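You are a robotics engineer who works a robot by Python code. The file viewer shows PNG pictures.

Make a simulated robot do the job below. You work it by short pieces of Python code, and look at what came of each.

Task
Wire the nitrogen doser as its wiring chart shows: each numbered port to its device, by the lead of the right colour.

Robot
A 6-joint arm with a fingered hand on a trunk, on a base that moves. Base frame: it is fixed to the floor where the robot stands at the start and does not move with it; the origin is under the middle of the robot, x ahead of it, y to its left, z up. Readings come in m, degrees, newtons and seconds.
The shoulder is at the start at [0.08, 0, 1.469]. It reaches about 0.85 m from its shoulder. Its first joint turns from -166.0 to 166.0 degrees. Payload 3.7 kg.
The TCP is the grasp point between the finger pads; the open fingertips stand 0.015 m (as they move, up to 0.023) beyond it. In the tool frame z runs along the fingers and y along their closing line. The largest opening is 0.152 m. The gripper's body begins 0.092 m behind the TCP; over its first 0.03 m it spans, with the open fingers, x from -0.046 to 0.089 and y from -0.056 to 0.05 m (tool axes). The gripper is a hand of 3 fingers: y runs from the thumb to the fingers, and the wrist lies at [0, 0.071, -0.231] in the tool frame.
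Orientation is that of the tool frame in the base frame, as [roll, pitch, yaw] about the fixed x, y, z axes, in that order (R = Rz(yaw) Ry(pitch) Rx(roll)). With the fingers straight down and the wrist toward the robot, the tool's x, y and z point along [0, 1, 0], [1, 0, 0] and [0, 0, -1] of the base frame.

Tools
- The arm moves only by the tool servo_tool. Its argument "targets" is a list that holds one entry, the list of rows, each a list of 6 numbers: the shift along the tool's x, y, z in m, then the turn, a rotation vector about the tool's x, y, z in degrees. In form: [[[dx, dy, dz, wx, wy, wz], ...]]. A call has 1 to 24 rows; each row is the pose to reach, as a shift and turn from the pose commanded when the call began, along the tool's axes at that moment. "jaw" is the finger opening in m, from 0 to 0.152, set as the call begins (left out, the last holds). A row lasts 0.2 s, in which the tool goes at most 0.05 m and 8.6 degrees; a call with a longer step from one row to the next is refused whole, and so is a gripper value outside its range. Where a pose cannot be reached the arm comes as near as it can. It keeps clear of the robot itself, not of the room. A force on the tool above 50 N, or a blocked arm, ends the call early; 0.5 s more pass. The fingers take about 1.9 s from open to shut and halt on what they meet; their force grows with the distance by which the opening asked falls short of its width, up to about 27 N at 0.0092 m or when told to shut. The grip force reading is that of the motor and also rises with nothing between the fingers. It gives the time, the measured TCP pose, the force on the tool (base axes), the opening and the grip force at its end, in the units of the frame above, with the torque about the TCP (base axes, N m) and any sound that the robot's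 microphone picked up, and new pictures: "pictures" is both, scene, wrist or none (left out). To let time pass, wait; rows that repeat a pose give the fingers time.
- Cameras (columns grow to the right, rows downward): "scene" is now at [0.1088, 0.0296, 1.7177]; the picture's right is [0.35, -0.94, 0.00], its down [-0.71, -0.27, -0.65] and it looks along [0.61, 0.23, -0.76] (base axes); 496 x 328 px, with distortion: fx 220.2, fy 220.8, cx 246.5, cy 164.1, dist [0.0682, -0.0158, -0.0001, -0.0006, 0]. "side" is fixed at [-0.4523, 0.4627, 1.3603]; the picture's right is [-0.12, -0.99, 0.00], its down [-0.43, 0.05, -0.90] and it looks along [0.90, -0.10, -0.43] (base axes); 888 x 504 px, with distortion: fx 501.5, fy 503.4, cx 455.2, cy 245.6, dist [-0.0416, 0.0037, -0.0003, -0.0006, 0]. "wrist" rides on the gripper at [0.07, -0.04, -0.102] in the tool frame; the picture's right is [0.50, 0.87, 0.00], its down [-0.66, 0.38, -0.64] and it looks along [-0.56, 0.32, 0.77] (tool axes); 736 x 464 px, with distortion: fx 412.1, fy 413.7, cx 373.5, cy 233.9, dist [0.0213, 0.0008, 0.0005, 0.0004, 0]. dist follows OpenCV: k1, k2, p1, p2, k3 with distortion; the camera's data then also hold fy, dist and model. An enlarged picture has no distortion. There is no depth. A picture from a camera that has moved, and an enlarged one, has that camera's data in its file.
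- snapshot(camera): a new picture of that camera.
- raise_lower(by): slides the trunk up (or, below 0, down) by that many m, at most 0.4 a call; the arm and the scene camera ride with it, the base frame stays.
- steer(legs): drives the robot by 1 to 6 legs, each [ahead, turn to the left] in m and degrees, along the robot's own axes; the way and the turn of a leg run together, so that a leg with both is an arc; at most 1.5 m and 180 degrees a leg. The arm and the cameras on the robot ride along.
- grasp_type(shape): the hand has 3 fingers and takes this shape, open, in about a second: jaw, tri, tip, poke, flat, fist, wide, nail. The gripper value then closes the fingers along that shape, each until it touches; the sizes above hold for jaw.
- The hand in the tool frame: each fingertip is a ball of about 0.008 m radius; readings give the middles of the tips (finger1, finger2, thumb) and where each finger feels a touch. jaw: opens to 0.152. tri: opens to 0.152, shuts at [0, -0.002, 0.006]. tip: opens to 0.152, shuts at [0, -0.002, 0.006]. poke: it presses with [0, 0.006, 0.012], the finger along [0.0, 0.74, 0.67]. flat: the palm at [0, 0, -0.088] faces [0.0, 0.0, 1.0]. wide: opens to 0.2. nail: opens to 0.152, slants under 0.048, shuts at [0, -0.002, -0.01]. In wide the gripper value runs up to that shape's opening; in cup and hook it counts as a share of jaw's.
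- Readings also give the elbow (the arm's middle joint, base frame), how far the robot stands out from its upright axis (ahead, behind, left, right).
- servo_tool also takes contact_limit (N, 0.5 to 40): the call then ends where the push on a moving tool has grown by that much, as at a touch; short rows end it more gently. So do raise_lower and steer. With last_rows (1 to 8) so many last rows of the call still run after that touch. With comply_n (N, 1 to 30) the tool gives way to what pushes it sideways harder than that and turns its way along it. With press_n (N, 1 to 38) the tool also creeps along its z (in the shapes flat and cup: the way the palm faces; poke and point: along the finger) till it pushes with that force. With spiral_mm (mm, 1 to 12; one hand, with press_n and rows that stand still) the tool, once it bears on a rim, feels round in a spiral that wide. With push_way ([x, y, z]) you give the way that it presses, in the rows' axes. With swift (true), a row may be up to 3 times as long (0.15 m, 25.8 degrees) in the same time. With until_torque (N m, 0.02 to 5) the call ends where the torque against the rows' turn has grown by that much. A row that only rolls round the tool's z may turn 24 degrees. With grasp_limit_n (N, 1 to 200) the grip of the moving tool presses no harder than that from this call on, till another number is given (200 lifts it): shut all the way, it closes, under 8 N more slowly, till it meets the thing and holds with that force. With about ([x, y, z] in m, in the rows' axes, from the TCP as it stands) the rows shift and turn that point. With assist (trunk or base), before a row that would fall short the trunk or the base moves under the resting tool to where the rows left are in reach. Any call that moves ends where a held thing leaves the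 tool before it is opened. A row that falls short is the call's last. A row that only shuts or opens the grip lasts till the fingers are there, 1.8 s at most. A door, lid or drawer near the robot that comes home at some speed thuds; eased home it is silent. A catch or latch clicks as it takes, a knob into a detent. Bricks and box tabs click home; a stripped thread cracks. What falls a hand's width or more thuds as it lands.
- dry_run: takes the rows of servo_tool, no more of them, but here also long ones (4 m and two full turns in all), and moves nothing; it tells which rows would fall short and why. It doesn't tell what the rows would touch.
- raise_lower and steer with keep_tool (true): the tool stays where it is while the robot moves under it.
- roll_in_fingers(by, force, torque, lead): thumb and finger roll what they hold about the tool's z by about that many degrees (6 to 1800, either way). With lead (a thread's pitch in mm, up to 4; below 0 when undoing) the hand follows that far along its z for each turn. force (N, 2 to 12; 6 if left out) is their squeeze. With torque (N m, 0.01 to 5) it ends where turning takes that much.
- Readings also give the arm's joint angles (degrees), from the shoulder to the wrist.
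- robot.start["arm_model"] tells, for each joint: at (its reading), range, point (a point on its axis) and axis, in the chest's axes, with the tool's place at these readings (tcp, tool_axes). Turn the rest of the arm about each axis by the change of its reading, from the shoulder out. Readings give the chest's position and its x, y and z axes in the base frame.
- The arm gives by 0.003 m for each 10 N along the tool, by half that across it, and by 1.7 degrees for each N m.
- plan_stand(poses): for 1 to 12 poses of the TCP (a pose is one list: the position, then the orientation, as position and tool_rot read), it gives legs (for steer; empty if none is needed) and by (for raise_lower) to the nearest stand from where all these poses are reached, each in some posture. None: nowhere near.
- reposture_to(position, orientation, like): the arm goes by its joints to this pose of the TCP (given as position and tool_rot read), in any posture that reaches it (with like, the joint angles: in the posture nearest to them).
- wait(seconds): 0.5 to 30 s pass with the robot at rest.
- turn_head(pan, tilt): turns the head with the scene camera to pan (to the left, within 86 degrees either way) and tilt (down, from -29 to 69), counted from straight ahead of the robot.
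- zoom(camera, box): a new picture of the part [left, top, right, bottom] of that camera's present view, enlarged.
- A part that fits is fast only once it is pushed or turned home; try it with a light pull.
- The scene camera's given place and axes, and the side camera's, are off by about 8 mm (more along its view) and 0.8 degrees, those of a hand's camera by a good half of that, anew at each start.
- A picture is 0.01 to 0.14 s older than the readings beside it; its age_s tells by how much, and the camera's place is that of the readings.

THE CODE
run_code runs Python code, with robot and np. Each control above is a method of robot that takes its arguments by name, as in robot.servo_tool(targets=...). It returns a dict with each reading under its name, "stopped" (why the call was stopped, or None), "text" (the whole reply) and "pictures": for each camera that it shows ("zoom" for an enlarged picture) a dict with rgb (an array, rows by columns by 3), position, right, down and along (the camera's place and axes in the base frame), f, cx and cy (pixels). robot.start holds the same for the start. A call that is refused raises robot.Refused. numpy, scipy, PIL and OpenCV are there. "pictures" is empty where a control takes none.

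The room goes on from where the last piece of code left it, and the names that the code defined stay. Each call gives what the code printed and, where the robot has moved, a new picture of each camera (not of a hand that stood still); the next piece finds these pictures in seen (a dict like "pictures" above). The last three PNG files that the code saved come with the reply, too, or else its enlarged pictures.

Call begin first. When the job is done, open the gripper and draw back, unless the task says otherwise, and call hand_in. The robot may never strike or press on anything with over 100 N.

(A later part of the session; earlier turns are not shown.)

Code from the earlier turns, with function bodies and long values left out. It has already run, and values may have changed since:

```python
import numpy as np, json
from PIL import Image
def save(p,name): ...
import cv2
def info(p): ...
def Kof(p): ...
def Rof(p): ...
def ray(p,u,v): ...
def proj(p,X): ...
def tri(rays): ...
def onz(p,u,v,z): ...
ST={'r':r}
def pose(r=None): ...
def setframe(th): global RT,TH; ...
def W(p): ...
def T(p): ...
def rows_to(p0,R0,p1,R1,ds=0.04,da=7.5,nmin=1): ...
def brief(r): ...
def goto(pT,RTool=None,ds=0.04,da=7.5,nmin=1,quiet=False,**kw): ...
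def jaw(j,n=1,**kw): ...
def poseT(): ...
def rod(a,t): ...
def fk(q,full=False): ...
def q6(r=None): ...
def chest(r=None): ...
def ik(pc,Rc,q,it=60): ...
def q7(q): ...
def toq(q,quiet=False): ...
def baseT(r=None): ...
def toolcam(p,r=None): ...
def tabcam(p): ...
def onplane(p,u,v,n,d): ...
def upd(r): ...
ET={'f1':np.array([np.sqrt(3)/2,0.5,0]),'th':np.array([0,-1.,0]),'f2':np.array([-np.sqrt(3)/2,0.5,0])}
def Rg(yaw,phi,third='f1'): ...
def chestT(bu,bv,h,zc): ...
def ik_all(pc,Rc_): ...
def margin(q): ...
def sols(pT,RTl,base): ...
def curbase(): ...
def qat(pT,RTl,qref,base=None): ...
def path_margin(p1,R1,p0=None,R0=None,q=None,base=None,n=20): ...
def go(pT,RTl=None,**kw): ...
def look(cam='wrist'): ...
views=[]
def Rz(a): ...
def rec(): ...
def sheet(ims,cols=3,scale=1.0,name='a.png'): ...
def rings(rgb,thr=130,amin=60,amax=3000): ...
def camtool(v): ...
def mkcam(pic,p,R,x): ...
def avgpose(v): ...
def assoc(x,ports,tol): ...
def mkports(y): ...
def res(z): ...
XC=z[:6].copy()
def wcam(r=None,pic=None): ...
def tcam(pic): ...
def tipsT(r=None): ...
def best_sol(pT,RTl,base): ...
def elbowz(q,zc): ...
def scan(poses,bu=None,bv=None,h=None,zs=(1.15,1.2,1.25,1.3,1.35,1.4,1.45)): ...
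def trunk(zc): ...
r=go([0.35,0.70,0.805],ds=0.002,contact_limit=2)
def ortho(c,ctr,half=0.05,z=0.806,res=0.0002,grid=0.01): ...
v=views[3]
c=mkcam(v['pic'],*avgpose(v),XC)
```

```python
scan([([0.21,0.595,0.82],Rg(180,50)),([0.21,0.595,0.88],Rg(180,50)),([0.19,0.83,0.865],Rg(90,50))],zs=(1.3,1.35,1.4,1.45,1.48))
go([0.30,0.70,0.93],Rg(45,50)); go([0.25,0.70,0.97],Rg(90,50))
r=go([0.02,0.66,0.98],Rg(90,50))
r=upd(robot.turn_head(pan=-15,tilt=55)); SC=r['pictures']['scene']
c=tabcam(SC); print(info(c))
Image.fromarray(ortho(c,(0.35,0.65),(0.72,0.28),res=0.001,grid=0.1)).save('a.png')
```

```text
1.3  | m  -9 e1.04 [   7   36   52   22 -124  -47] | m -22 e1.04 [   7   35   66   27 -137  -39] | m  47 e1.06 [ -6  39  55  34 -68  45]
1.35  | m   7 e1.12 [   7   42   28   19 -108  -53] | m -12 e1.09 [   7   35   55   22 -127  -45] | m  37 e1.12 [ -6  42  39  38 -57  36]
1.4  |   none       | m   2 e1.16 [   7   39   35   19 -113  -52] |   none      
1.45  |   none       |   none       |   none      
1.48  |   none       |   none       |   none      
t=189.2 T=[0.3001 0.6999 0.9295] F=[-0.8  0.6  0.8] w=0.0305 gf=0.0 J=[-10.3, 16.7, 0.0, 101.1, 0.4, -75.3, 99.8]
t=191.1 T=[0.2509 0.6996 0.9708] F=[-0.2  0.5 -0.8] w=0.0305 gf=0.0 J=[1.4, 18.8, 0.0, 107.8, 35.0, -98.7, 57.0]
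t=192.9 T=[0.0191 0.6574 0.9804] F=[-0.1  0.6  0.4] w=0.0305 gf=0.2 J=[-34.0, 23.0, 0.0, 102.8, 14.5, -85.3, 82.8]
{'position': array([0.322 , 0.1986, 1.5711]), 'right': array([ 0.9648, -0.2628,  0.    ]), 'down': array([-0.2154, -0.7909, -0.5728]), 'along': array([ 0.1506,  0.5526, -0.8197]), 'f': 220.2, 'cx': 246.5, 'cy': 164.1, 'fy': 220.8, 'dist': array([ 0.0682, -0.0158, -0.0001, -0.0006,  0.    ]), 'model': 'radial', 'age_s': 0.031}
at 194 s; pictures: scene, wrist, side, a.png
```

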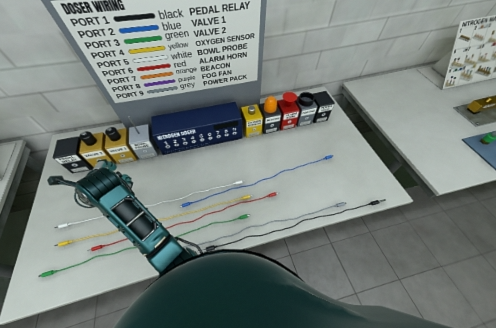

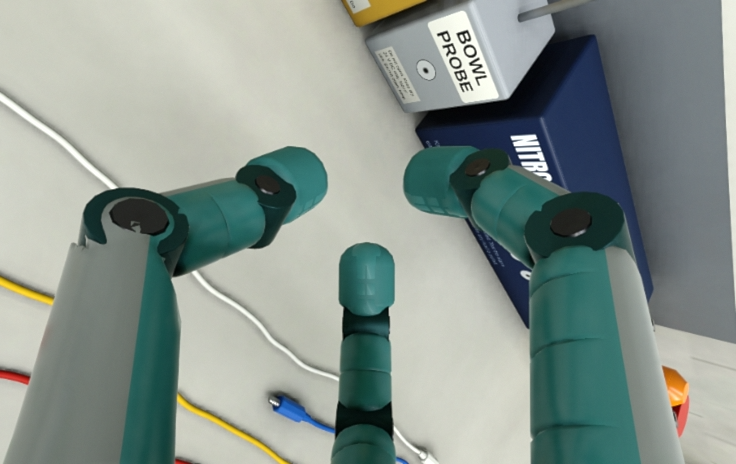

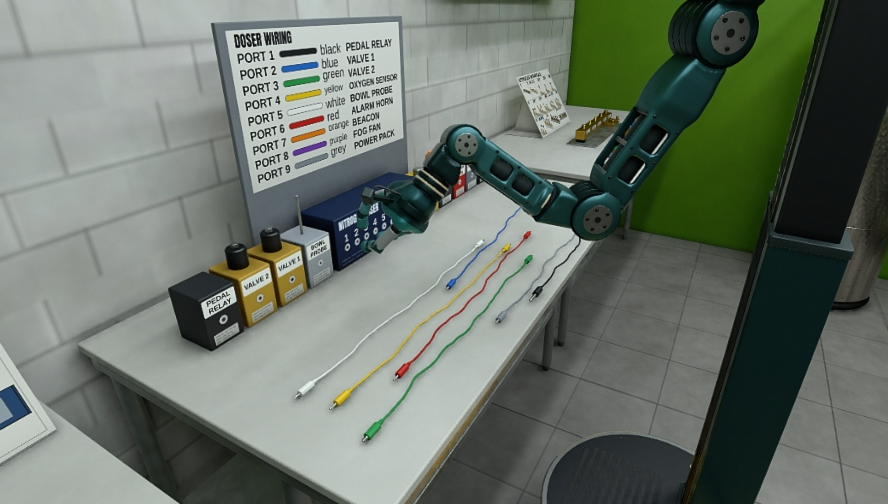

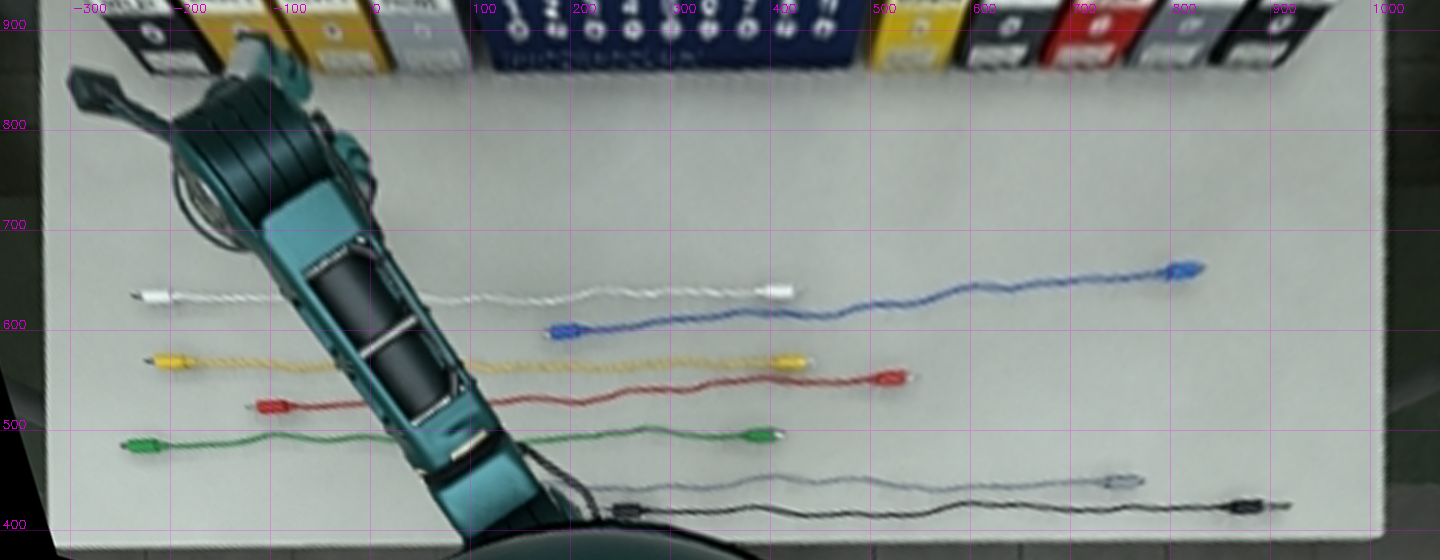

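```python
r=upd(robot.turn_head(pan=0,tilt=55))
go([0.25,0.66,0.95],Rg(90,50))
scan([([0.39,0.495,0.82],Rg(0,50)),([0.39,0.495,0.88],Rg(0,50))],zs=(1.3,1.35,1.4,1.45))
go([0.36,0.56,0.92],Rg(20,50))
go([0.375,0.495,0.86],Rg(0,50))
r=look(); c=wcam(); 
uv=proj(c,[0.39,0.495,0.806])[0]; print(uv)
def wzoom(ctr,half=110):
    b=[ctr[0]-half,ctr[1]-half*0.63,ctr[0]+half,ctr[1]+half*0.63]
    sx=max(0,-b[0])-max(0,b[2]-736); sy=max(0,-b[1])-max(0,b[3]-464)
    b=[int(b[0]+sx),int(b[1]+sy),int(b[2]+sx),int(b[3]+sy)]
    return robot.zoom(camera='wrist',box=b)['pictures']['zoom']
zp=wzoom(uv,130); save(zp,'a.png'); cz=wcam(pic=zp); print(info(zp))
Image.fromarray(ortho(cz,(0.39,0.495),(0.05,0.035),res=0.000125,grid=0.005)).save('b.png')
```

```text
t=197.0 T=[0.2517 0.6631 0.9505] F=[0.4 0.3 0.3] w=0.0305 gf=0.2 J=[1.7, 11.3, 0.0, 113.9, 35.0, -97.4, 56.0]
1.3  | m  24 e0.96 [-14  -5 111 -31 -77 148] | m  26 e0.96 [-14  -2 121 -30 -88 141]
1.35  | m  18 e1.01 [-14  -5 100 -33 -68 154] | m  26 e1.01 [-14  -4 113 -31 -79 146]
1.4  | m  11 e1.06 [-14  -4  88 -36 -58 161] | m  20 e1.06 [-14  -5 102 -32 -69 152]
1.45  | m   6 e1.11 [-14  -1  73 138  49 -10] | m  13 e1.11 [-14  -4  91 -35 -60 159]
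t=199.4 T=[0.3601 0.5616 0.9204] F=[ 0.3  0.3 -0.4] w=0.0305 gf=0.2 J=[-13.6, 1.6, 0.0, 119.6, -18.6, -82.8, 123.8]
t=200.5 T=[0.3731 0.4948 0.8599] F=[-0.2 -0.   0.3] w=0.0305 gf=0.0 J=[-17.7, -3.8, 0.0, 111.6, -32.5, -80.1, 149.4]
[305.3013 186.3155]
{'position': array([0.5927, 0.2647, 0.9552]), 'right': array([ 0.1576, -0.7295,  0.6656]), 'down': array([-0.9872, -0.1021,  0.1218]), 'along': array([-0.0208, -0.6763, -0.7364]), 'f': 1164.7, 'cx': 560.3, 'cy': 364.9, 'age_s': 0.036}
at 201 s; pictures: scene, wrist, side, a.png, b.png
```

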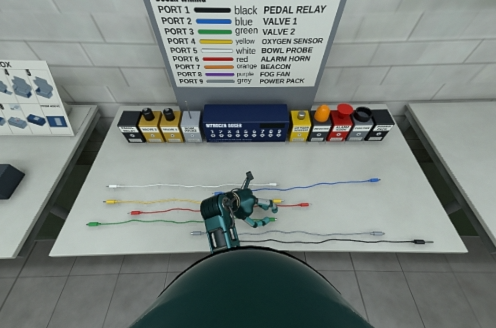

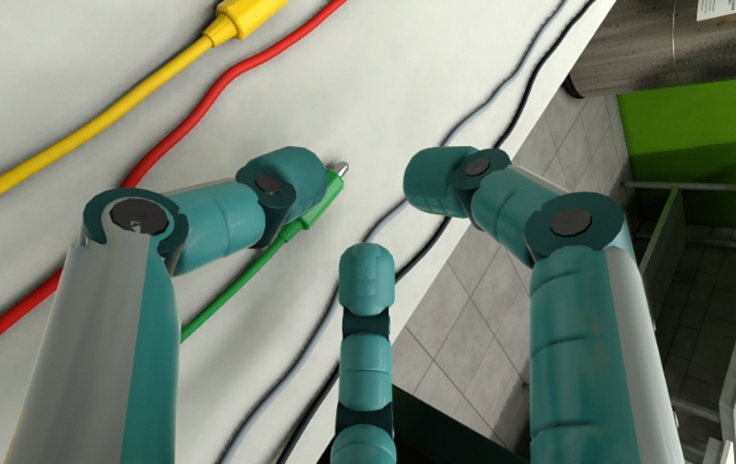

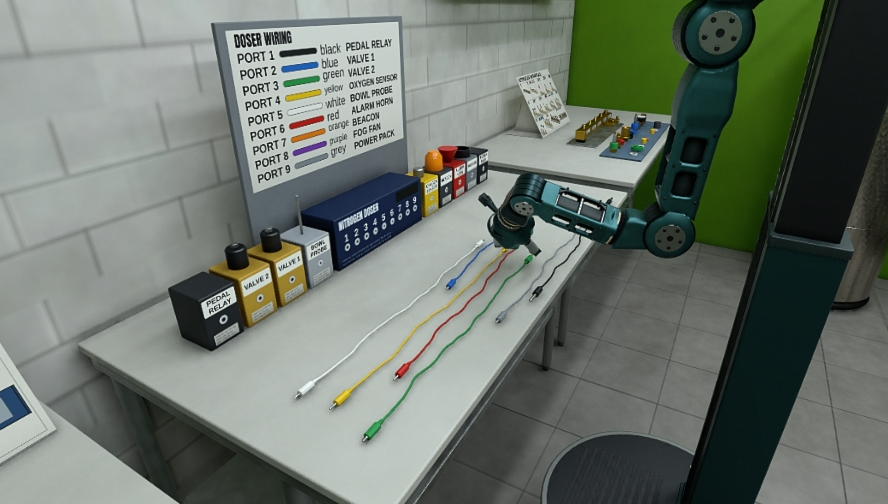

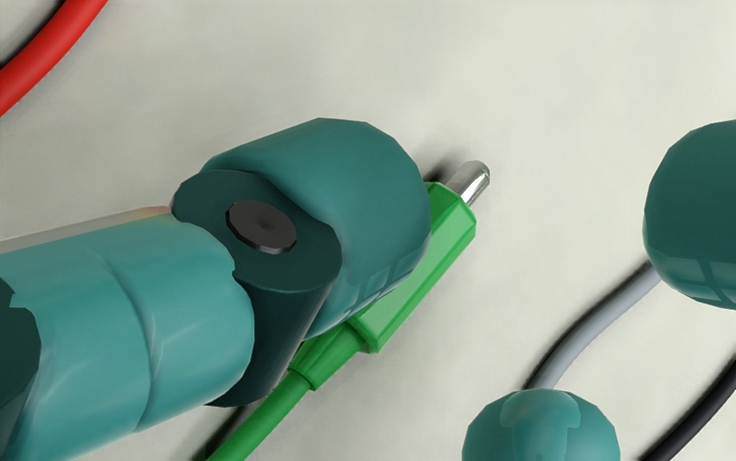

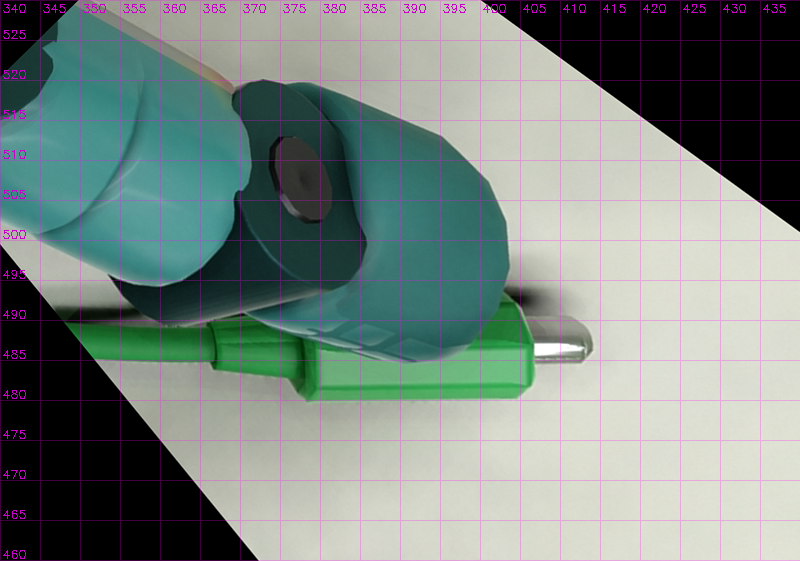

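```python
ZTOOL=np.array([0,0,1.])
def mid_t(r_=0.018,third='f1'): return -0.5*r_*ET[third]+0.006*ZTOOL
def dirv(yaw): a=np.radians(yaw); return np.array([np.cos(a),np.sin(a),0])
def settle(pT,RTl=None,tol=0.0008,n=2):
    for i in range(n):
        p,R=poseT()
        if np.linalg.norm(p-pT)<tol: break
        goto(pT,RTl,quiet=True)
PHI=50
R=Rg(0.7,PHI); face=np.array([0.4045,0.4876,0]); m=face-0.022*dirv(0.7)
r=jaw(0.026,n=3); print(r['gripper_width'],r['fingertips'])
tcp=m+[0,0,0.835]-R@mid_t()
go(tcp,R); print(tipsT())
r=go(tcp+[0,0,-0.030],R,ds=0.002,contact_limit=2); print(tipsT()); print([l for l in r['text'].split('\n') if 'touch' in l])
zp=wzoom((370,200),130); save(zp,'a.png')
```

```text
0.0253 [[0.0179, 0.01, 0.0055], [-0.0178, 0.01, 0.006], [0.0005, -0.0209, 0.0061]]
t=202.4 T=[0.3857 0.4879 0.8459] F=[-0.2 -0.3 -0.7] w=0.0253 gf=0.0 J=[-15.7, -6.0, 0.0, 110.8, -31.8, -76.6, 149.2]
[[0.4031 0.4874 0.8589]
 [0.3834 0.4698 0.8342]
 [0.3838 0.5062 0.8343]]
t=205.7 T=[0.3832 0.4865 0.8216] F=[0.5 0.1 0.9] w=0.0268 gf=0.1 J=[-16.3, -6.6, 0.0, 106.3, -32.8, -72.1, 152.4] STOP:stopped in row 14: the force on the tool changed by as much as was asked; the commanded pose now lies on the row's line, as far along as the tool got
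[[0.4006 0.4859 0.8346]
 [0.381  0.4683 0.8098]
 [0.3812 0.5048 0.81  ]]
['touch: [-, -, [-0.0046, -0.0235, 0.015]]']
at 206 s; pictures: scene, wrist, side, a.png
```

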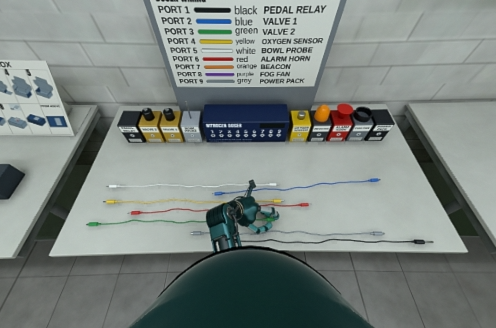

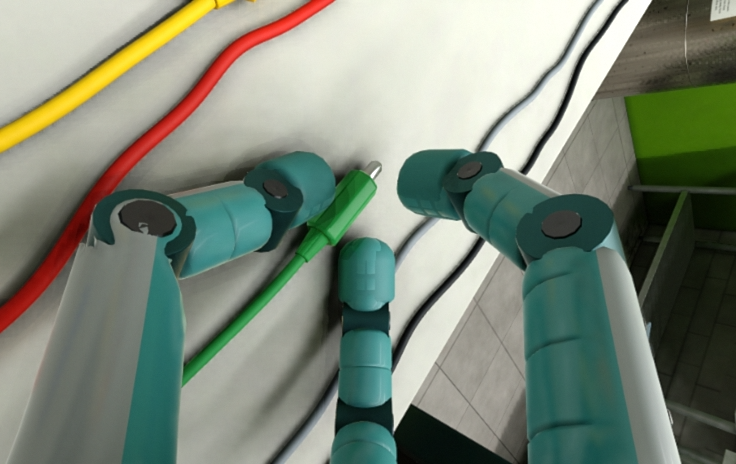

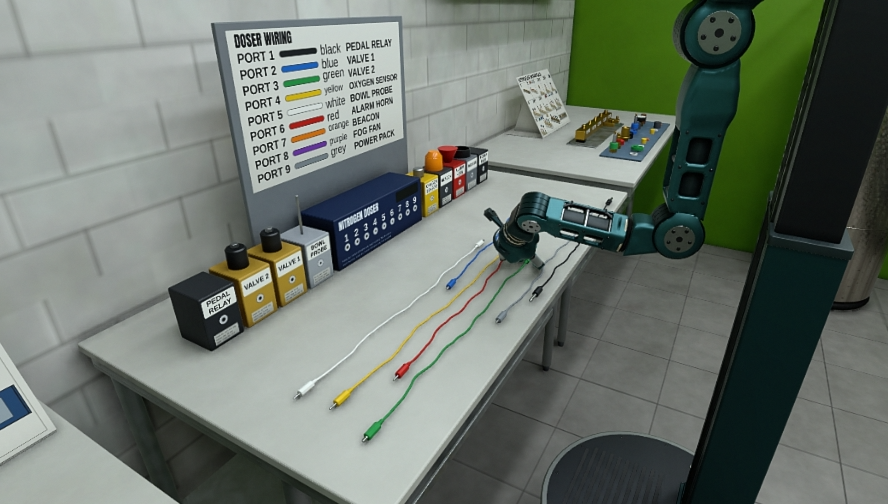

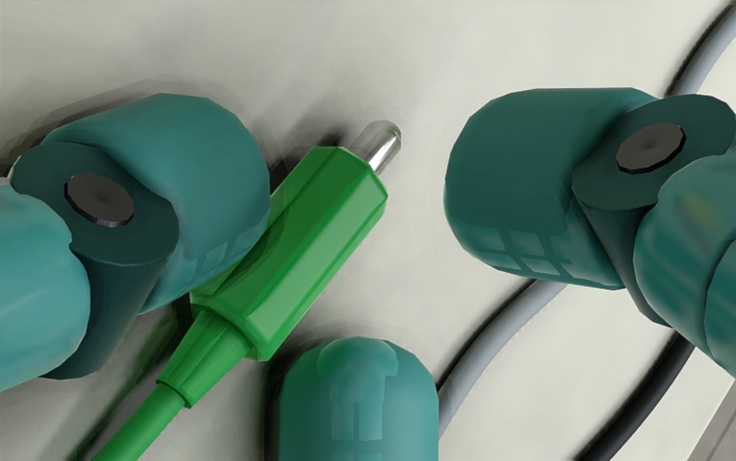

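```python
def rel(dT,n=1,hold=0,rot=None,**kw):
    """relative move, table axes; rot = rotation vector in table axes (deg)"""
    p,R=poseT(); d=R.T@np.array(dT,float); w=np.zeros(3) if rot is None else R.T@np.array(rot,float)
    rows=[list(map(float,np.r_[d,w]*(i+1)/n)) for i in range(n)]
    rows+= [rows[-1]]*hold
    return upd(robot.servo_tool(targets=[rows],**kw))
def touch(r=None):
    r=r or ST['r']; return r.get('touch',None)
def extra(r):
    keys=('t:','position','tool_rot','contact_force','moment','gripper_','shape','fingertips','joint','elbow','trunk','robot x','stands','chest','head')
    return [l for l in r['text'].split('\n') if not l.startswith(keys)]
r=rel([0.001,0.0005,-0.0015],n=2,hold=4,jaw=0.007); print(brief(r),r['fingertips'],extra(r)); print(tipsT())
zp=wzoom((370,200),130); save(zp,'a.png')
```

```text
t=208.0 T=[0.385  0.4858 0.8221] F=[-0.8 -1.1  2.6] w=0.0117 gf=12.4 J=[-16.1, -6.5, 0.0, 106.1, -32.8, -72.0, 152.2] [[0.0042, 0.0024, 0.0013], [-0.0094, 0.0057, 0.0039], [-0.0009, -0.0096, 0.0045]] ['mean force: [-0.8, -0.81, 3.28]', 'touch: [-, [-0.0093, 0.0013, 0.0102], [-0.0027, -0.0077, 0.0081]]']
[[0.3891 0.4859 0.825 ]
 [0.3847 0.4762 0.8155]
 [0.3848 0.4937 0.8149]]
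at 208 s; pictures: scene, wrist, side, a.png
```

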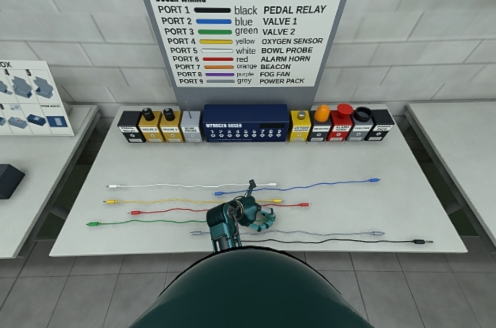

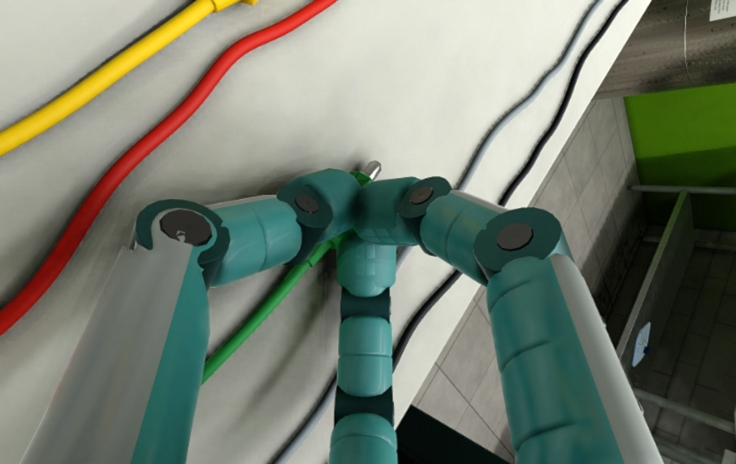

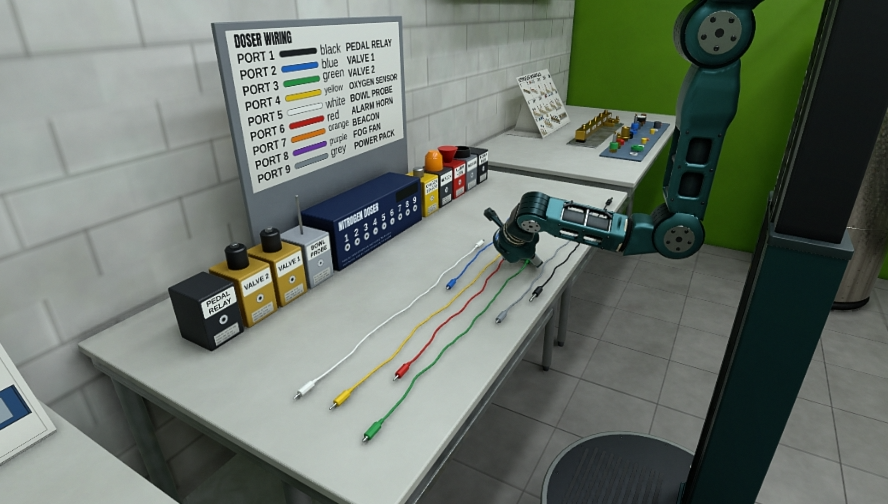

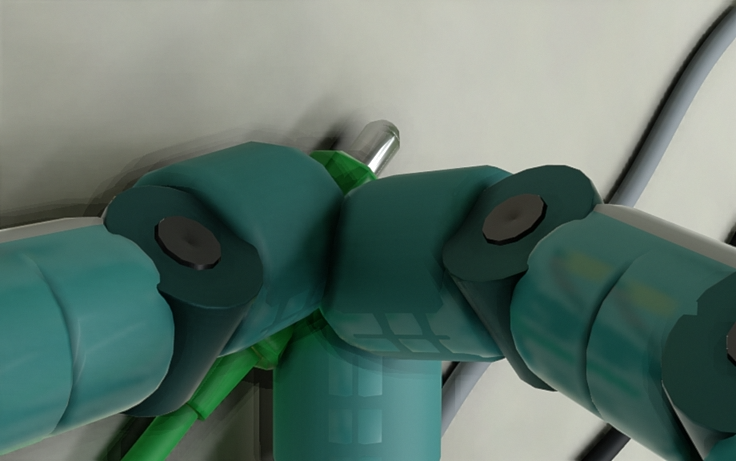

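```python
r=jaw(0.03,n=2); r=rel([0,0,0.06],n=3)
def rad(r):
    f=np.array(r['fingertips']); return np.c_[np.hypot(f[:,0],f[:,1]),f[:,2]].T.round(4).tolist()
for sh in ['jaw','tri','tip']:
    upd(robot.grasp_type(shape=sh)) if sh!='jaw' else None
    print(sh)
    for j in [0.03,0.025,0.02,0.016,0.012,0.008,0.004]:
        r=jaw(j,n=3)
        print('  ',j,r['gripper_width'],r['gripper_force'],rad(r),[e for e in extra(r) if 'mean' not in e])
```

```text
jaw
   0.03 0.0288 0.1 [[0.0231, 0.0232, 0.0232], [0.0059, 0.0056, 0.0064]] []
   0.025 0.0243 0.1 [[0.02, 0.0196, 0.0204], [0.0062, 0.0058, 0.006]] []
   0.02 0.0204 0.1 [[0.0173, 0.0178, 0.0177], [0.0059, 0.0058, 0.0063]] []
   0.016 0.0148 0.0 [[0.0161, 0.0152, 0.0166], [0.0068, 0.0066, 0.0071]] []
   0.012 0.0118 0.0 [[0.0129, 0.0124, 0.0137], [0.006, 0.0056, 0.0061]] []
   0.008 0.007 0.0 [[0.0112, 0.0117, 0.0116], [0.006, 0.0066, 0.0061]] []
   0.004 0.0044 0.0 [[0.0108, 0.0102, 0.0102], [0.006, 0.0065, 0.006]] []
tri
   0.03 0.0292 0.1 [[0.0224, 0.0218, 0.023], [0.0061, 0.0057, 0.0059]] []
   0.025 0.0252 0.0 [[0.0207, 0.0202, 0.0211], [0.0061, 0.0061, 0.006]] []
   0.02 0.019 0.1 [[0.0177, 0.0175, 0.0171], [0.0061, 0.006, 0.0057]] []
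   0.016 0.0154 0.2 [[0.016, 0.0153, 0.0162], [0.0056, 0.0057, 0.0062]] []
   0.012 0.0129 0.0 [[0.0081, 0.0081, 0.0098], [0.0029, 0.0034, 0.0037]] []
   0.008 0.0091 0.0 [[0.0114, 0.0129, 0.0118], [0.0057, 0.0056, 0.0062]] []
   0.004 0.0028 0.0 [[0.0102, 0.0089, 0.01], [0.0062, 0.006, 0.0061]] []
tip
   0.03 0.028 0.1 [[0.0218, 0.0221, 0.0229], [0.0062, 0.0061, 0.0064]] []
   0.025 0.0231 0.1 [[0.0113, 0.0116, 0.0152], [0.0013, 0.0035, 0.003]] []
   0.02 0.0199 0.1 [[0.0184, 0.018, 0.0183], [0.0067, 0.0058, 0.0053]] []
   0.016 0.0154 0.1 [[0.0094, 0.0094, 0.0106], [0.0027, 0.0034, 0.0036]] []
   0.012 0.0108 0.0 [[0.0136, 0.0132, 0.0139], [0.0057, 0.0068, 0.0069]] []
   0.008 0.0064 0.0 [[0.0101, 0.0109, 0.0118], [0.0049, 0.0054, 0.0059]] []
   0.004 0.004 0.0 [[0.0109, 0.0109, 0.0103], [0.0061, 0.0054, 0.005]] []
at 237 s; pictures: scene, wrist, side
```

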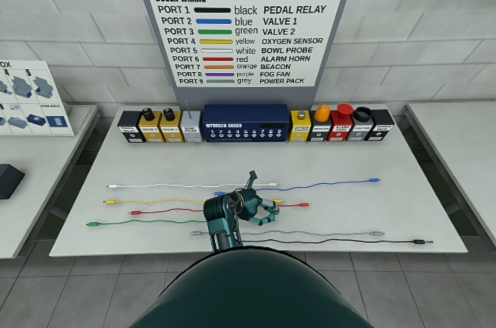

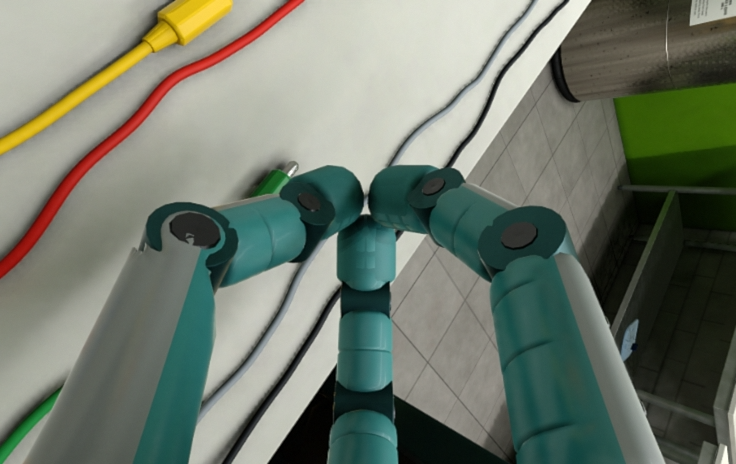

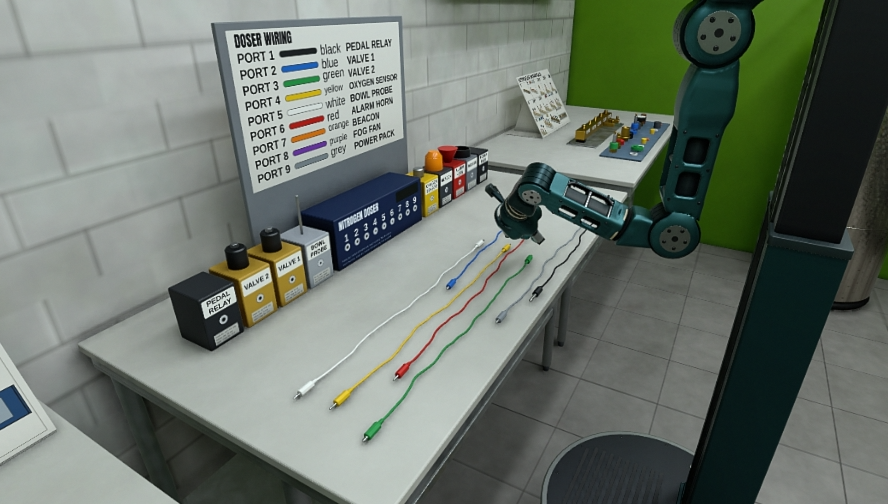

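```python
upd(robot.grasp_type(shape='jaw')); r=jaw(0.026,n=3); print(rad(r))
PHI=38
R=Rg(0.7,PHI); m=face-0.020*dirv(0.7)
tcp=m+[0,0,0.835]-R@mid_t()
go(tcp,R); settle(tcp,R); print(tipsT())
r=go(tcp+[0,0,-0.030],R,ds=0.002,contact_limit=3); print(tipsT(),touch())
r=rel([0,0,-0.001],n=1,hold=3,jaw=0.020); print(brief(r),rad(r),extra(r)); print(tipsT())
zp=wzoom((370,200),130); save(zp,'a.png')
r=rel([0,0,-0.001],n=1,hold=3,jaw=0.016); print(brief(r),rad(r),extra(r)); print(tipsT())
zp=wzoom((370,200),130); save(zp,'b.png')
```

```text
[[0.0208, 0.0203, 0.0212], [0.0056, 0.0075, 0.006]]
t=241.9 T=[0.3871 0.4879 0.8467] F=[ 0.   0.  -0.2] w=0.0271 gf=0.0 J=[-6.5, -6.4, 0.0, 117.9, -16.1, -78.2, 142.7]
[[0.4076 0.4878 0.8543]
 [0.3841 0.4698 0.8334]
 [0.3828 0.5054 0.8347]]
t=246.1 T=[0.3892 0.4877 0.8216] F=[-0.8  0.2  1.7] w=0.0248 gf=0.1 J=[-6.2, -7.1, 0.0, 113.0, -16.3, -72.8, 143.8] STOP:stopped in row 16: the force on the tool changed by as much as was asked; the commanded pose now lies on the row's line, as far along as the tool got
[[0.4091 0.4883 0.83  ]
 [0.3855 0.4705 0.809 ]
 [0.384  0.5045 0.8102]] [None, None, [-0.0048, -0.0217, 0.0159]]
t=247.2 T=[0.3888 0.4881 0.8207] F=[ 0.2 -0.2 -0.2] w=0.0206 gf=0.0 J=[-6.2, -7.2, 0.0, 112.8, -16.3, -72.7, 143.9] [[0.0171, 0.0173, 0.0182], [0.0055, 0.0067, 0.0058]] ['mean force: [-0.02, 0.13, 0.34]']
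[[0.4056 0.489  0.8268]
 [0.3866 0.4728 0.8104]
 [0.3846 0.5035 0.8102]]
t=248.7 T=[0.3883 0.4882 0.8208] F=[0.3 1.1 3.9] w=0.0164 gf=2.3 J=[-6.3, -7.2, 0.0, 112.8, -16.4, -72.4, 144.0] [[0.0144, 0.0119, 0.0137], [0.0054, 0.0044, 0.004]] ['mean force: [0.22, 0.3, 3.54]', 'touch: [-, [-0.0113, 0.0002, 0.008], [-0.0034, -0.0103, 0.0073]]']
[[0.403  0.4883 0.8254]
 [0.3867 0.4778 0.8138]
 [0.3854 0.5002 0.8136]]
at 249 s; pictures: scene, wrist, side, a.png, b.png
```

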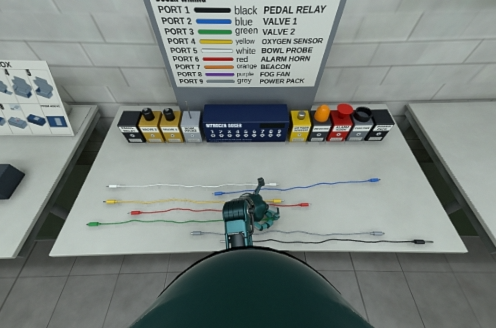

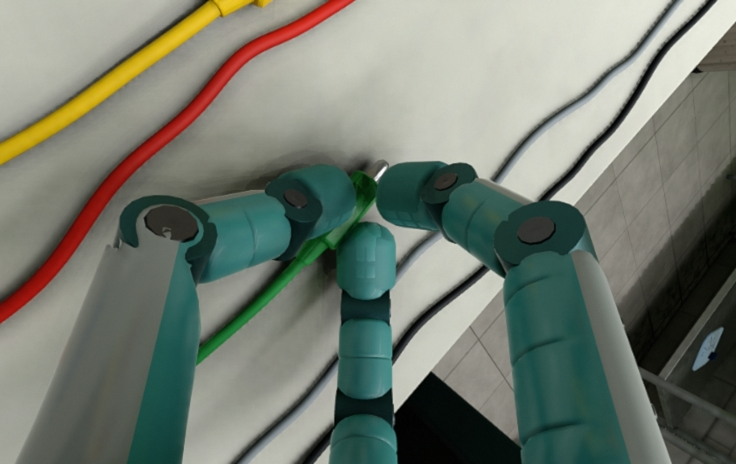

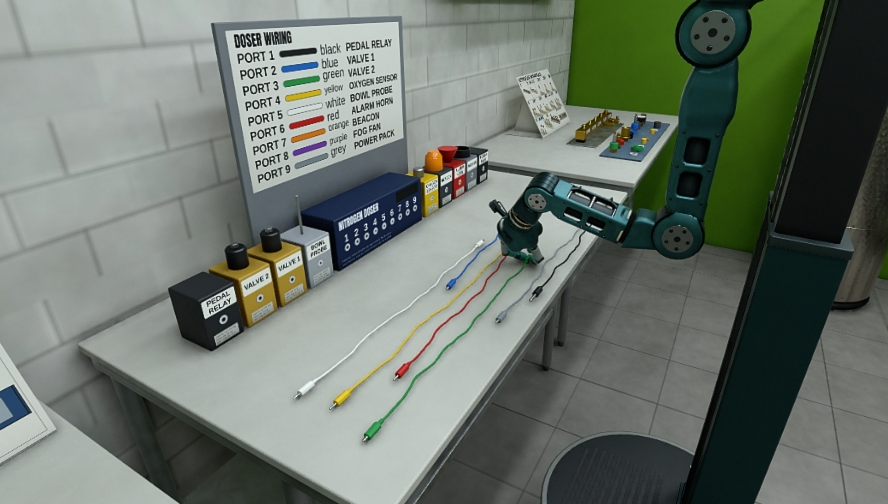

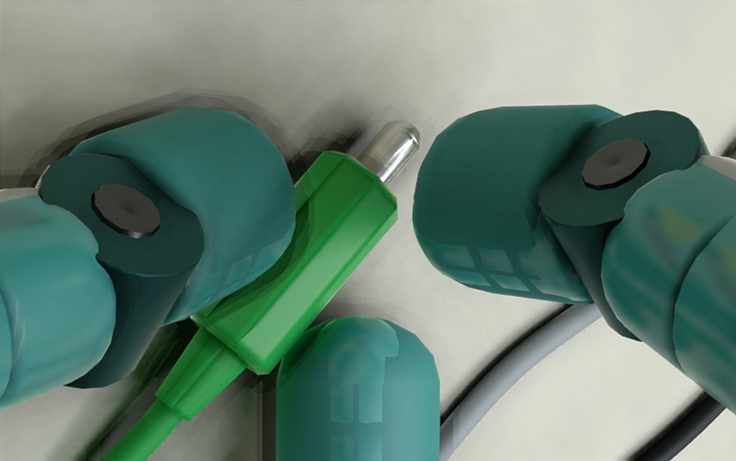

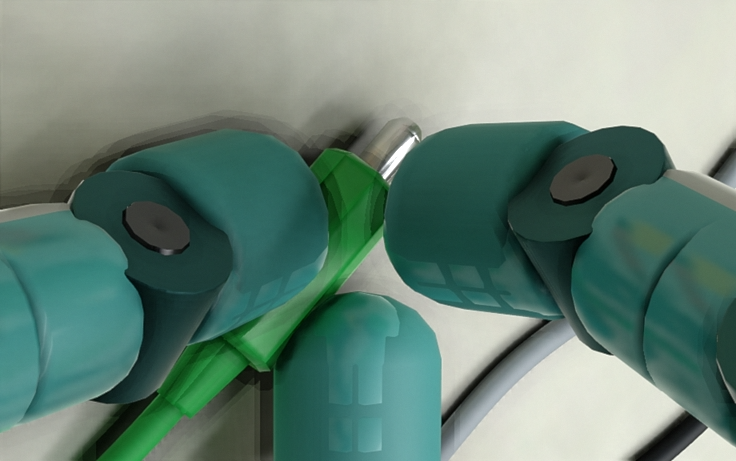

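```python
def tch(r=None):
    r=r or ST['r']; p,R=pose(r); t=r.get('touch')
    if not t: return None
    return [None if x is None else (T(p+R@np.array(x))*1000).round(1).tolist() for x in t]
def st(r=None):
    r=r or ST['r']; F=r.get('mean force',r['contact_force'])
    print(f"p={(T(r['position'])*1000).round(1)} F={T(F).round(1)} w={r['gripper_width']} gf={r['gripper_force']} rad={(np.array(rad(r))*1000).round(1).tolist()} tipsz={(tipsT(r)[:,2]*1000).round(1)} touch={tch(r)}", r['stopped'] or '', [e for e in extra(r) if not e.startswith(('mean','touch','stopped'))])
st()
for i in range(4):
    r=rel([0,0,-0.001],hold=3); st()
zp=wzoom((370,200),130); save(zp,'a.png')
```

```text
p=[388.3 488.2 820.8] F=[-0.   0.4  3.5] w=0.0164 gf=2.3 rad=[[14.4, 11.9, 13.7], [5.4, 4.4, 4.0]] tipsz=[825.4 813.8 813.6] touch=[None, [385.7, 482.4, 808.5], [386.4, 495.5, 810.1]]  []
p=[388.7 488.3 820.7] F=[-0.6  1.2  4. ] w=0.0158 gf=0.7 rad=[[14.4, 14.0, 13.7], [5.4, 4.9, 4.7]] tipsz=[825.3 812.6 812.9] touch=[None, None, [386.3, 495.1, 809.5]]  []
p=[388.3 488.9 820.1] F=[0.2 0.3 3.2] w=0.016 gf=1.1 rad=[[15.3, 15.1, 14.3], [5.1, 5.9, 4.4]] tipsz=[825.5 811.2 812.2] touch=[None, [385.1, 482.1, 809.5], [386.0, 498.6, 803.3]]  []
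p=[388.5 489.1 819.8] F=[-1.1  0.1  4.5] w=0.0162 gf=0.6 rad=[[15.3, 15.1, 14.3], [5.1, 5.9, 4.4]] tipsz=[825.2 810.9 811.9] touch=[None, [386.6, 483.1, 809.5], [386.4, 498.4, 803.5]]  []
p=[387.9 489.  818.9] F=[ 0.1 -0.8  9.1] w=0.0157 gf=0.3 rad=[[13.7, 15.1, 14.7], [5.4, 5.9, 4.8]] tipsz=[823.1 809.9 810.2] touch=[None, [386.9, 481.3, 805.2], [387.0, 498.4, 802.1]]  []
at 253 s; pictures: scene, wrist, side, a.png
```

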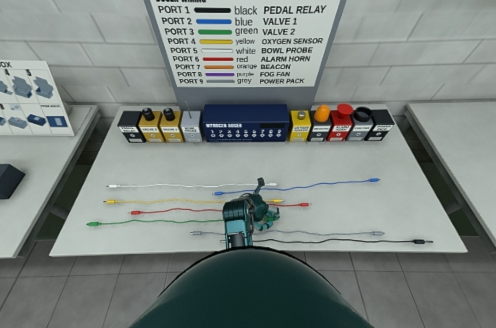

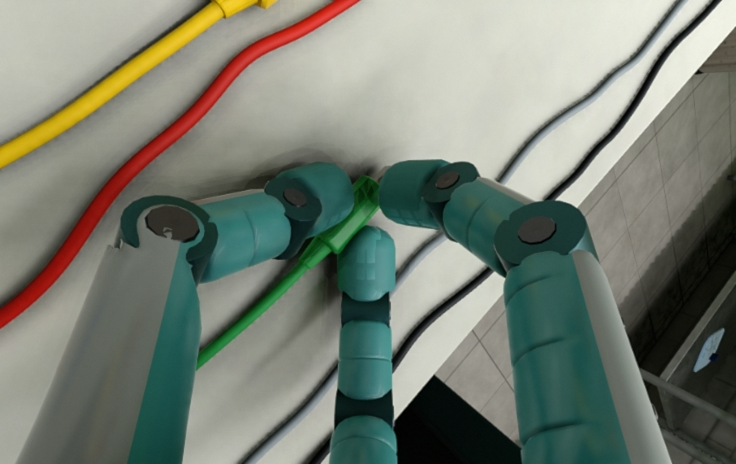

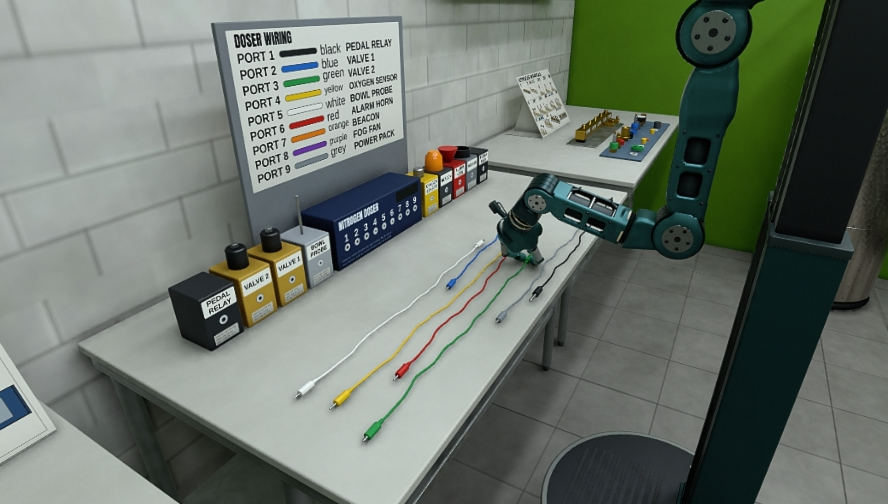

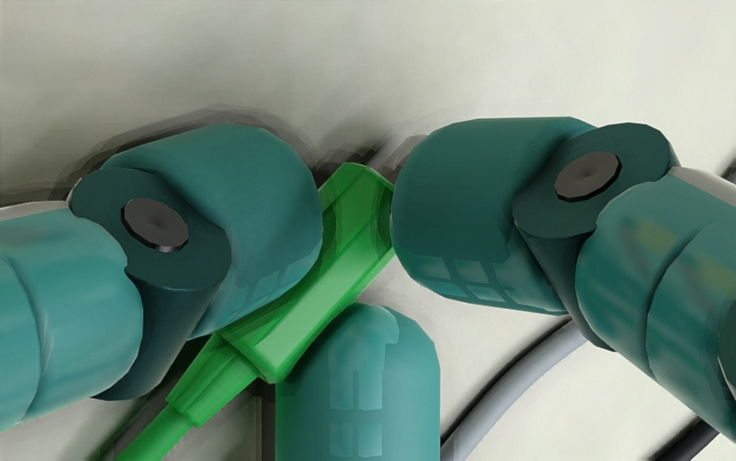

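```python
r=jaw(0.011,n=4); st()
zp=wzoom((370,200),130); save(zp,'a.png')
for i in range(3):
    r=rel([0,0,0.002],hold=2); st()
r=rel([0,0,0.01],n=2,hold=2); st()
zp=wzoom((370,200),130); save(zp,'b.png')
```

```text
p=[388.7 488.3 819.4] F=[ 0.2 -0.7  9.8] w=0.014 gf=10.1 rad=[[3.6, 11.5, 11.4], [-0.3, 4.7, 2.7]] tipsz=[821.8 812.4 813.9] touch=[None, [386.8, 482.0, 809.3], [386.1, 493.6, 811.3]]  []
p=[389.  488.2 819.8] F=[-1.1 -0.9  7.6] w=0.0134 gf=9.7 rad=[[3.6, 11.5, 11.4], [-0.3, 4.7, 2.7]] tipsz=[822.2 812.8 814.2] touch=[None, [387.8, 482.3, 808.7], [388.1, 494.1, 810.7]]  []
p=[388.7 488.5 820.1] F=[-0.1 -0.4  3. ] w=0.0141 gf=9.1 rad=[[3.6, 11.5, 11.4], [-0.3, 4.7, 2.7]] tipsz=[822.5 813.1 814.5] touch=[None, [388.3, 482.6, 809.0], [387.3, 494.6, 811.2]]  []
p=[389.4 488.4 820.8] F=[-0.2 -0.2  0.6] w=0.015 gf=4.7 rad=[[7.7, 10.4, 11.9], [1.5, 3.9, 3.7]] tipsz=[824.3 814.7 814.3] touch=[None, [390.1, 483.9, 807.7], [387.5, 493.4, 808.9]]  []
p=[389.6 488.5 831.3] F=[ 0.  -0.4 -0.2] w=0.0104 gf=5.0 rad=[[7.2, 8.8, 10.2], [3.4, 3.5, 4.3]] tipsz=[833.  826.2 825. ] touch=None stopped in row 4: the held thing left the tool; the commanded pose is now the measured one []
at 259 s; pictures: scene, wrist, side, a.png, b.png
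```

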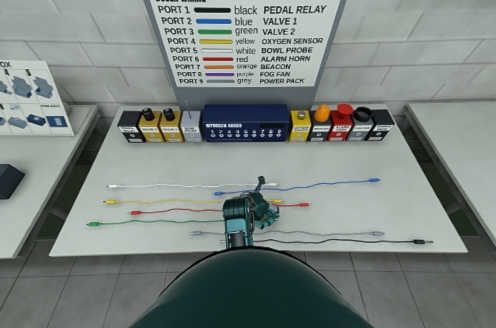

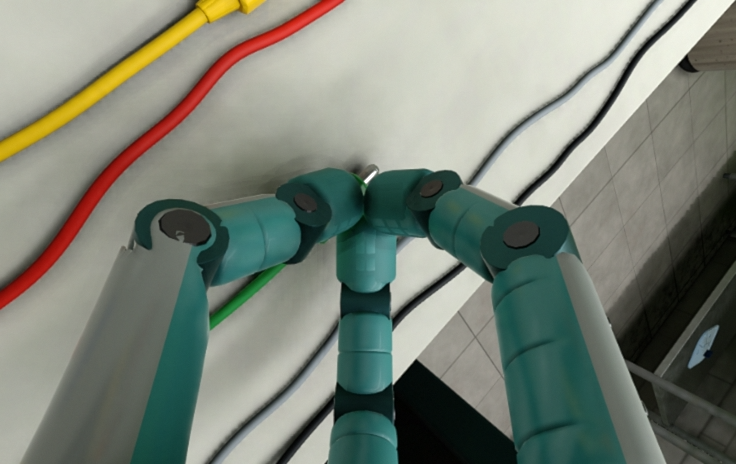

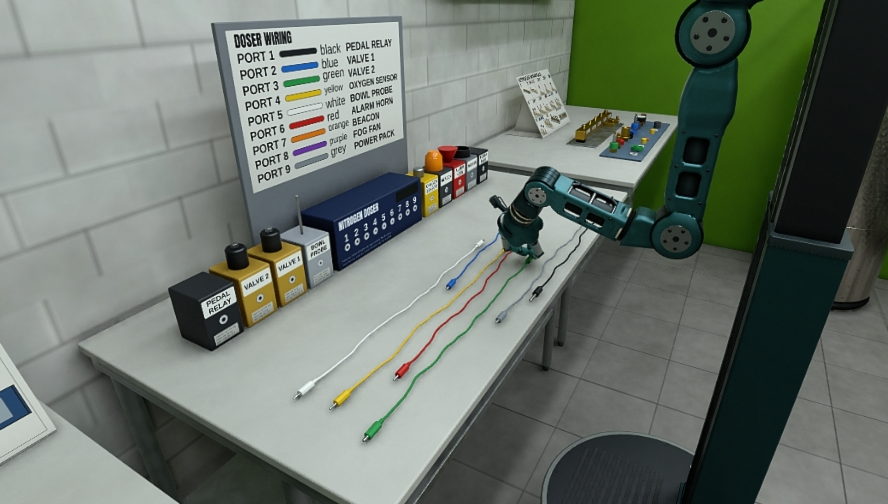

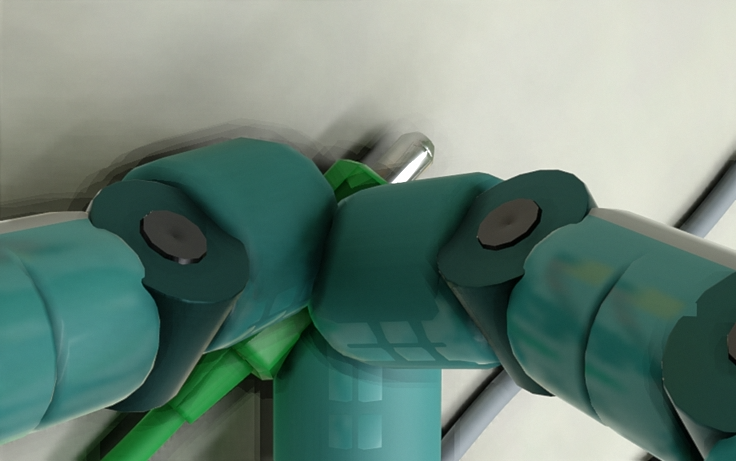

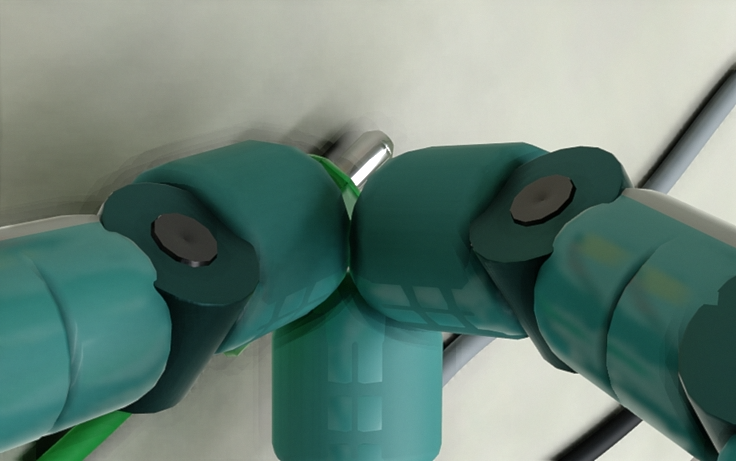

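```python
r=jaw(0.03,n=2); r=rel([0,0,0.09],n=3)
go([0.36,0.70,0.92],Rg(0,38))
upd(robot.grasp_type(shape='nail')); r=jaw(0.028,n=3); print(rad(r))
for ph in (15,30,42):
    R=Rg(0,ph)
    go([0.36,0.72,0.835],R,quiet=True)
    r=go([0.36,0.72,0.795],R,ds=0.002,contact_limit=3,quiet=True); st(); print(r.get('touch'),r['fingertips'])
    r=rel([0,0,-0.002],hold=3); st(); print(r.get('touch'))
    if ph==30: zp=wzoom((340,220),200); save(zp,'a.png')
    rel([0,0,0.025])
```

```text
t=262.4 T=[0.3602 0.7002 0.9201] F=[-0.9 -0.1  0.4] w=0.0299 gf=0.0 J=[-7.2, 32.3, 0.0, 78.9, -17.0, -78.4, 143.7]
[[0.0219, 0.0227, 0.0229], [-0.0099, -0.0103, -0.01]]
t=272.3 T=[0.358  0.7194 0.8012] F=[0.3 0.9 2.8] w=0.028 gf=0.0 J=[3.4, 35.2, 0.0, 54.3, 10.2, -56.1, 138.7] STOP:stopped in row 20: the force on the tool changed by as much as was asked; the commanded pose now lies on the row's line, as far along as the tool got
p=[358.  719.4 801.2] F=[0.3 0.9 2.8] w=0.028 gf=0.0 rad=[[21.9, 21.5, 22.2], [-9.9, -10.6, -10.1]] tipsz=[816.4 808.7 808.1] touch=[None, [340.9, 699.4, 799.3], [340.4, 738.2, 798.9]] stopped in row 20: the force on the tool changed by as much as was asked; the commanded pose now lies on the row's line, as far along as the tool got []
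[None, [-0.0247, 0.0089, -0.0026], [-0.0059, -0.025, -0.0023]] [[0.019, 0.0109, -0.0099], [-0.0184, 0.0111, -0.0106], [0.0, -0.0222, -0.0101]]
p=[357.9 719.3 800.8] F=[ 0.2 -0.8  4. ] w=0.0284 gf=0.1 rad=[[21.9, 21.5, 22.2], [-9.9, -10.6, -10.1]] tipsz=[816.  808.3 807.7] touch=[None, [340.9, 701.4, 798.8], [341.0, 738.8, 798.9]]  []
[None, [-0.0236, 0.0071, -0.0025], [-0.0049, -0.0253, -0.0025]]
t=278.7 T=[0.3608 0.7194 0.8073] F=[-0.7  1.5  0.8] w=0.0289 gf=0.1 J=[-3.4, 35.7, 0.0, 51.1, -9.7, -53.4, 147.1] STOP:stopped in row 16: the force on the tool changed by as much as was asked; the commanded pose now lies on the row's line, as far along as the tool got
p=[360.8 719.4 807.3] F=[-0.7  1.5  0.8] w=0.0289 gf=0.1 rad=[[21.9, 21.6, 23.2], [-9.9, -10.2, -10.6]] tipsz=[826.8 810.6 810.7] touch=[None, [345.2, 701.0, 800.7], None] stopped in row 16: the force on the tool changed by as much as was asked; the commanded pose now lies on the row's line, as far along as the tool got []
[None, [-0.0238, 0.0075, -0.0021], None] [[0.019, 0.0109, -0.0099], [-0.0188, 0.0106, -0.0102], [0.0001, -0.0232, -0.0106]]
p=[359.6 721.4 806.8] F=[ 0.7 -0.1  3.6] w=0.028 gf=0.1 rad=[[21.9, 21.6, 22.1], [-9.9, -10.2, -10.8]] tipsz=[826.3 810.1 810.8] touch=[None, [332.8, 682.7, 800.1], [343.4, 740.5, 801.2]]  []
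[None, [-0.0424, 0.0201, -0.0077], [-0.005, -0.025, -0.0032]]
t=284.5 T=[0.3611 0.7201 0.8113] F=[-0.8  0.5  1.5] w=0.0278 gf=0.2 J=[-8.2, 37.8, 0.0, 43.5, -26.3, -51.3, 156.4] STOP:stopped in row 14: the force on the tool changed by as much as was asked; the commanded pose now lies on the row's line, as far along as the tool got
p=[361.1 720.1 811.3] F=[-0.8  0.5  1.5] w=0.0278 gf=0.2 rad=[[21.9, 22.6, 22.2], [-9.9, -10.1, -9.4]] tipsz=[833.3 810.6 811.1] touch=[None, [333.3, 681.9, 798.5], [333.9, 758.2, 798.7]] stopped in row 14: the force on the tool changed by as much as was asked; the commanded pose now lies on the row's line, as far along as the tool got []
[None, [-0.0444, 0.0185, -0.0089], [-0.0058, -0.0473, -0.0087]] [[0.019, 0.0109, -0.0099], [-0.0202, 0.0102, -0.0101], [0.0002, -0.0222, -0.0094]]
p=[361.  720.  810.9] F=[ 0.2 -1.   4.2] w=0.0279 gf=0.1 rad=[[21.9, 21.9, 22.0], [-9.9, -10.0, -9.1]] tipsz=[832.9 811.3 810.2] touch=[None, [333.8, 682.2, 798.9], [334.4, 758.5, 798.9]]  []
[None, [-0.0433, 0.0187, -0.0091], [-0.005, -0.0473, -0.0089]]
at 286 s; pictures: scene, wrist, side, a.png
```

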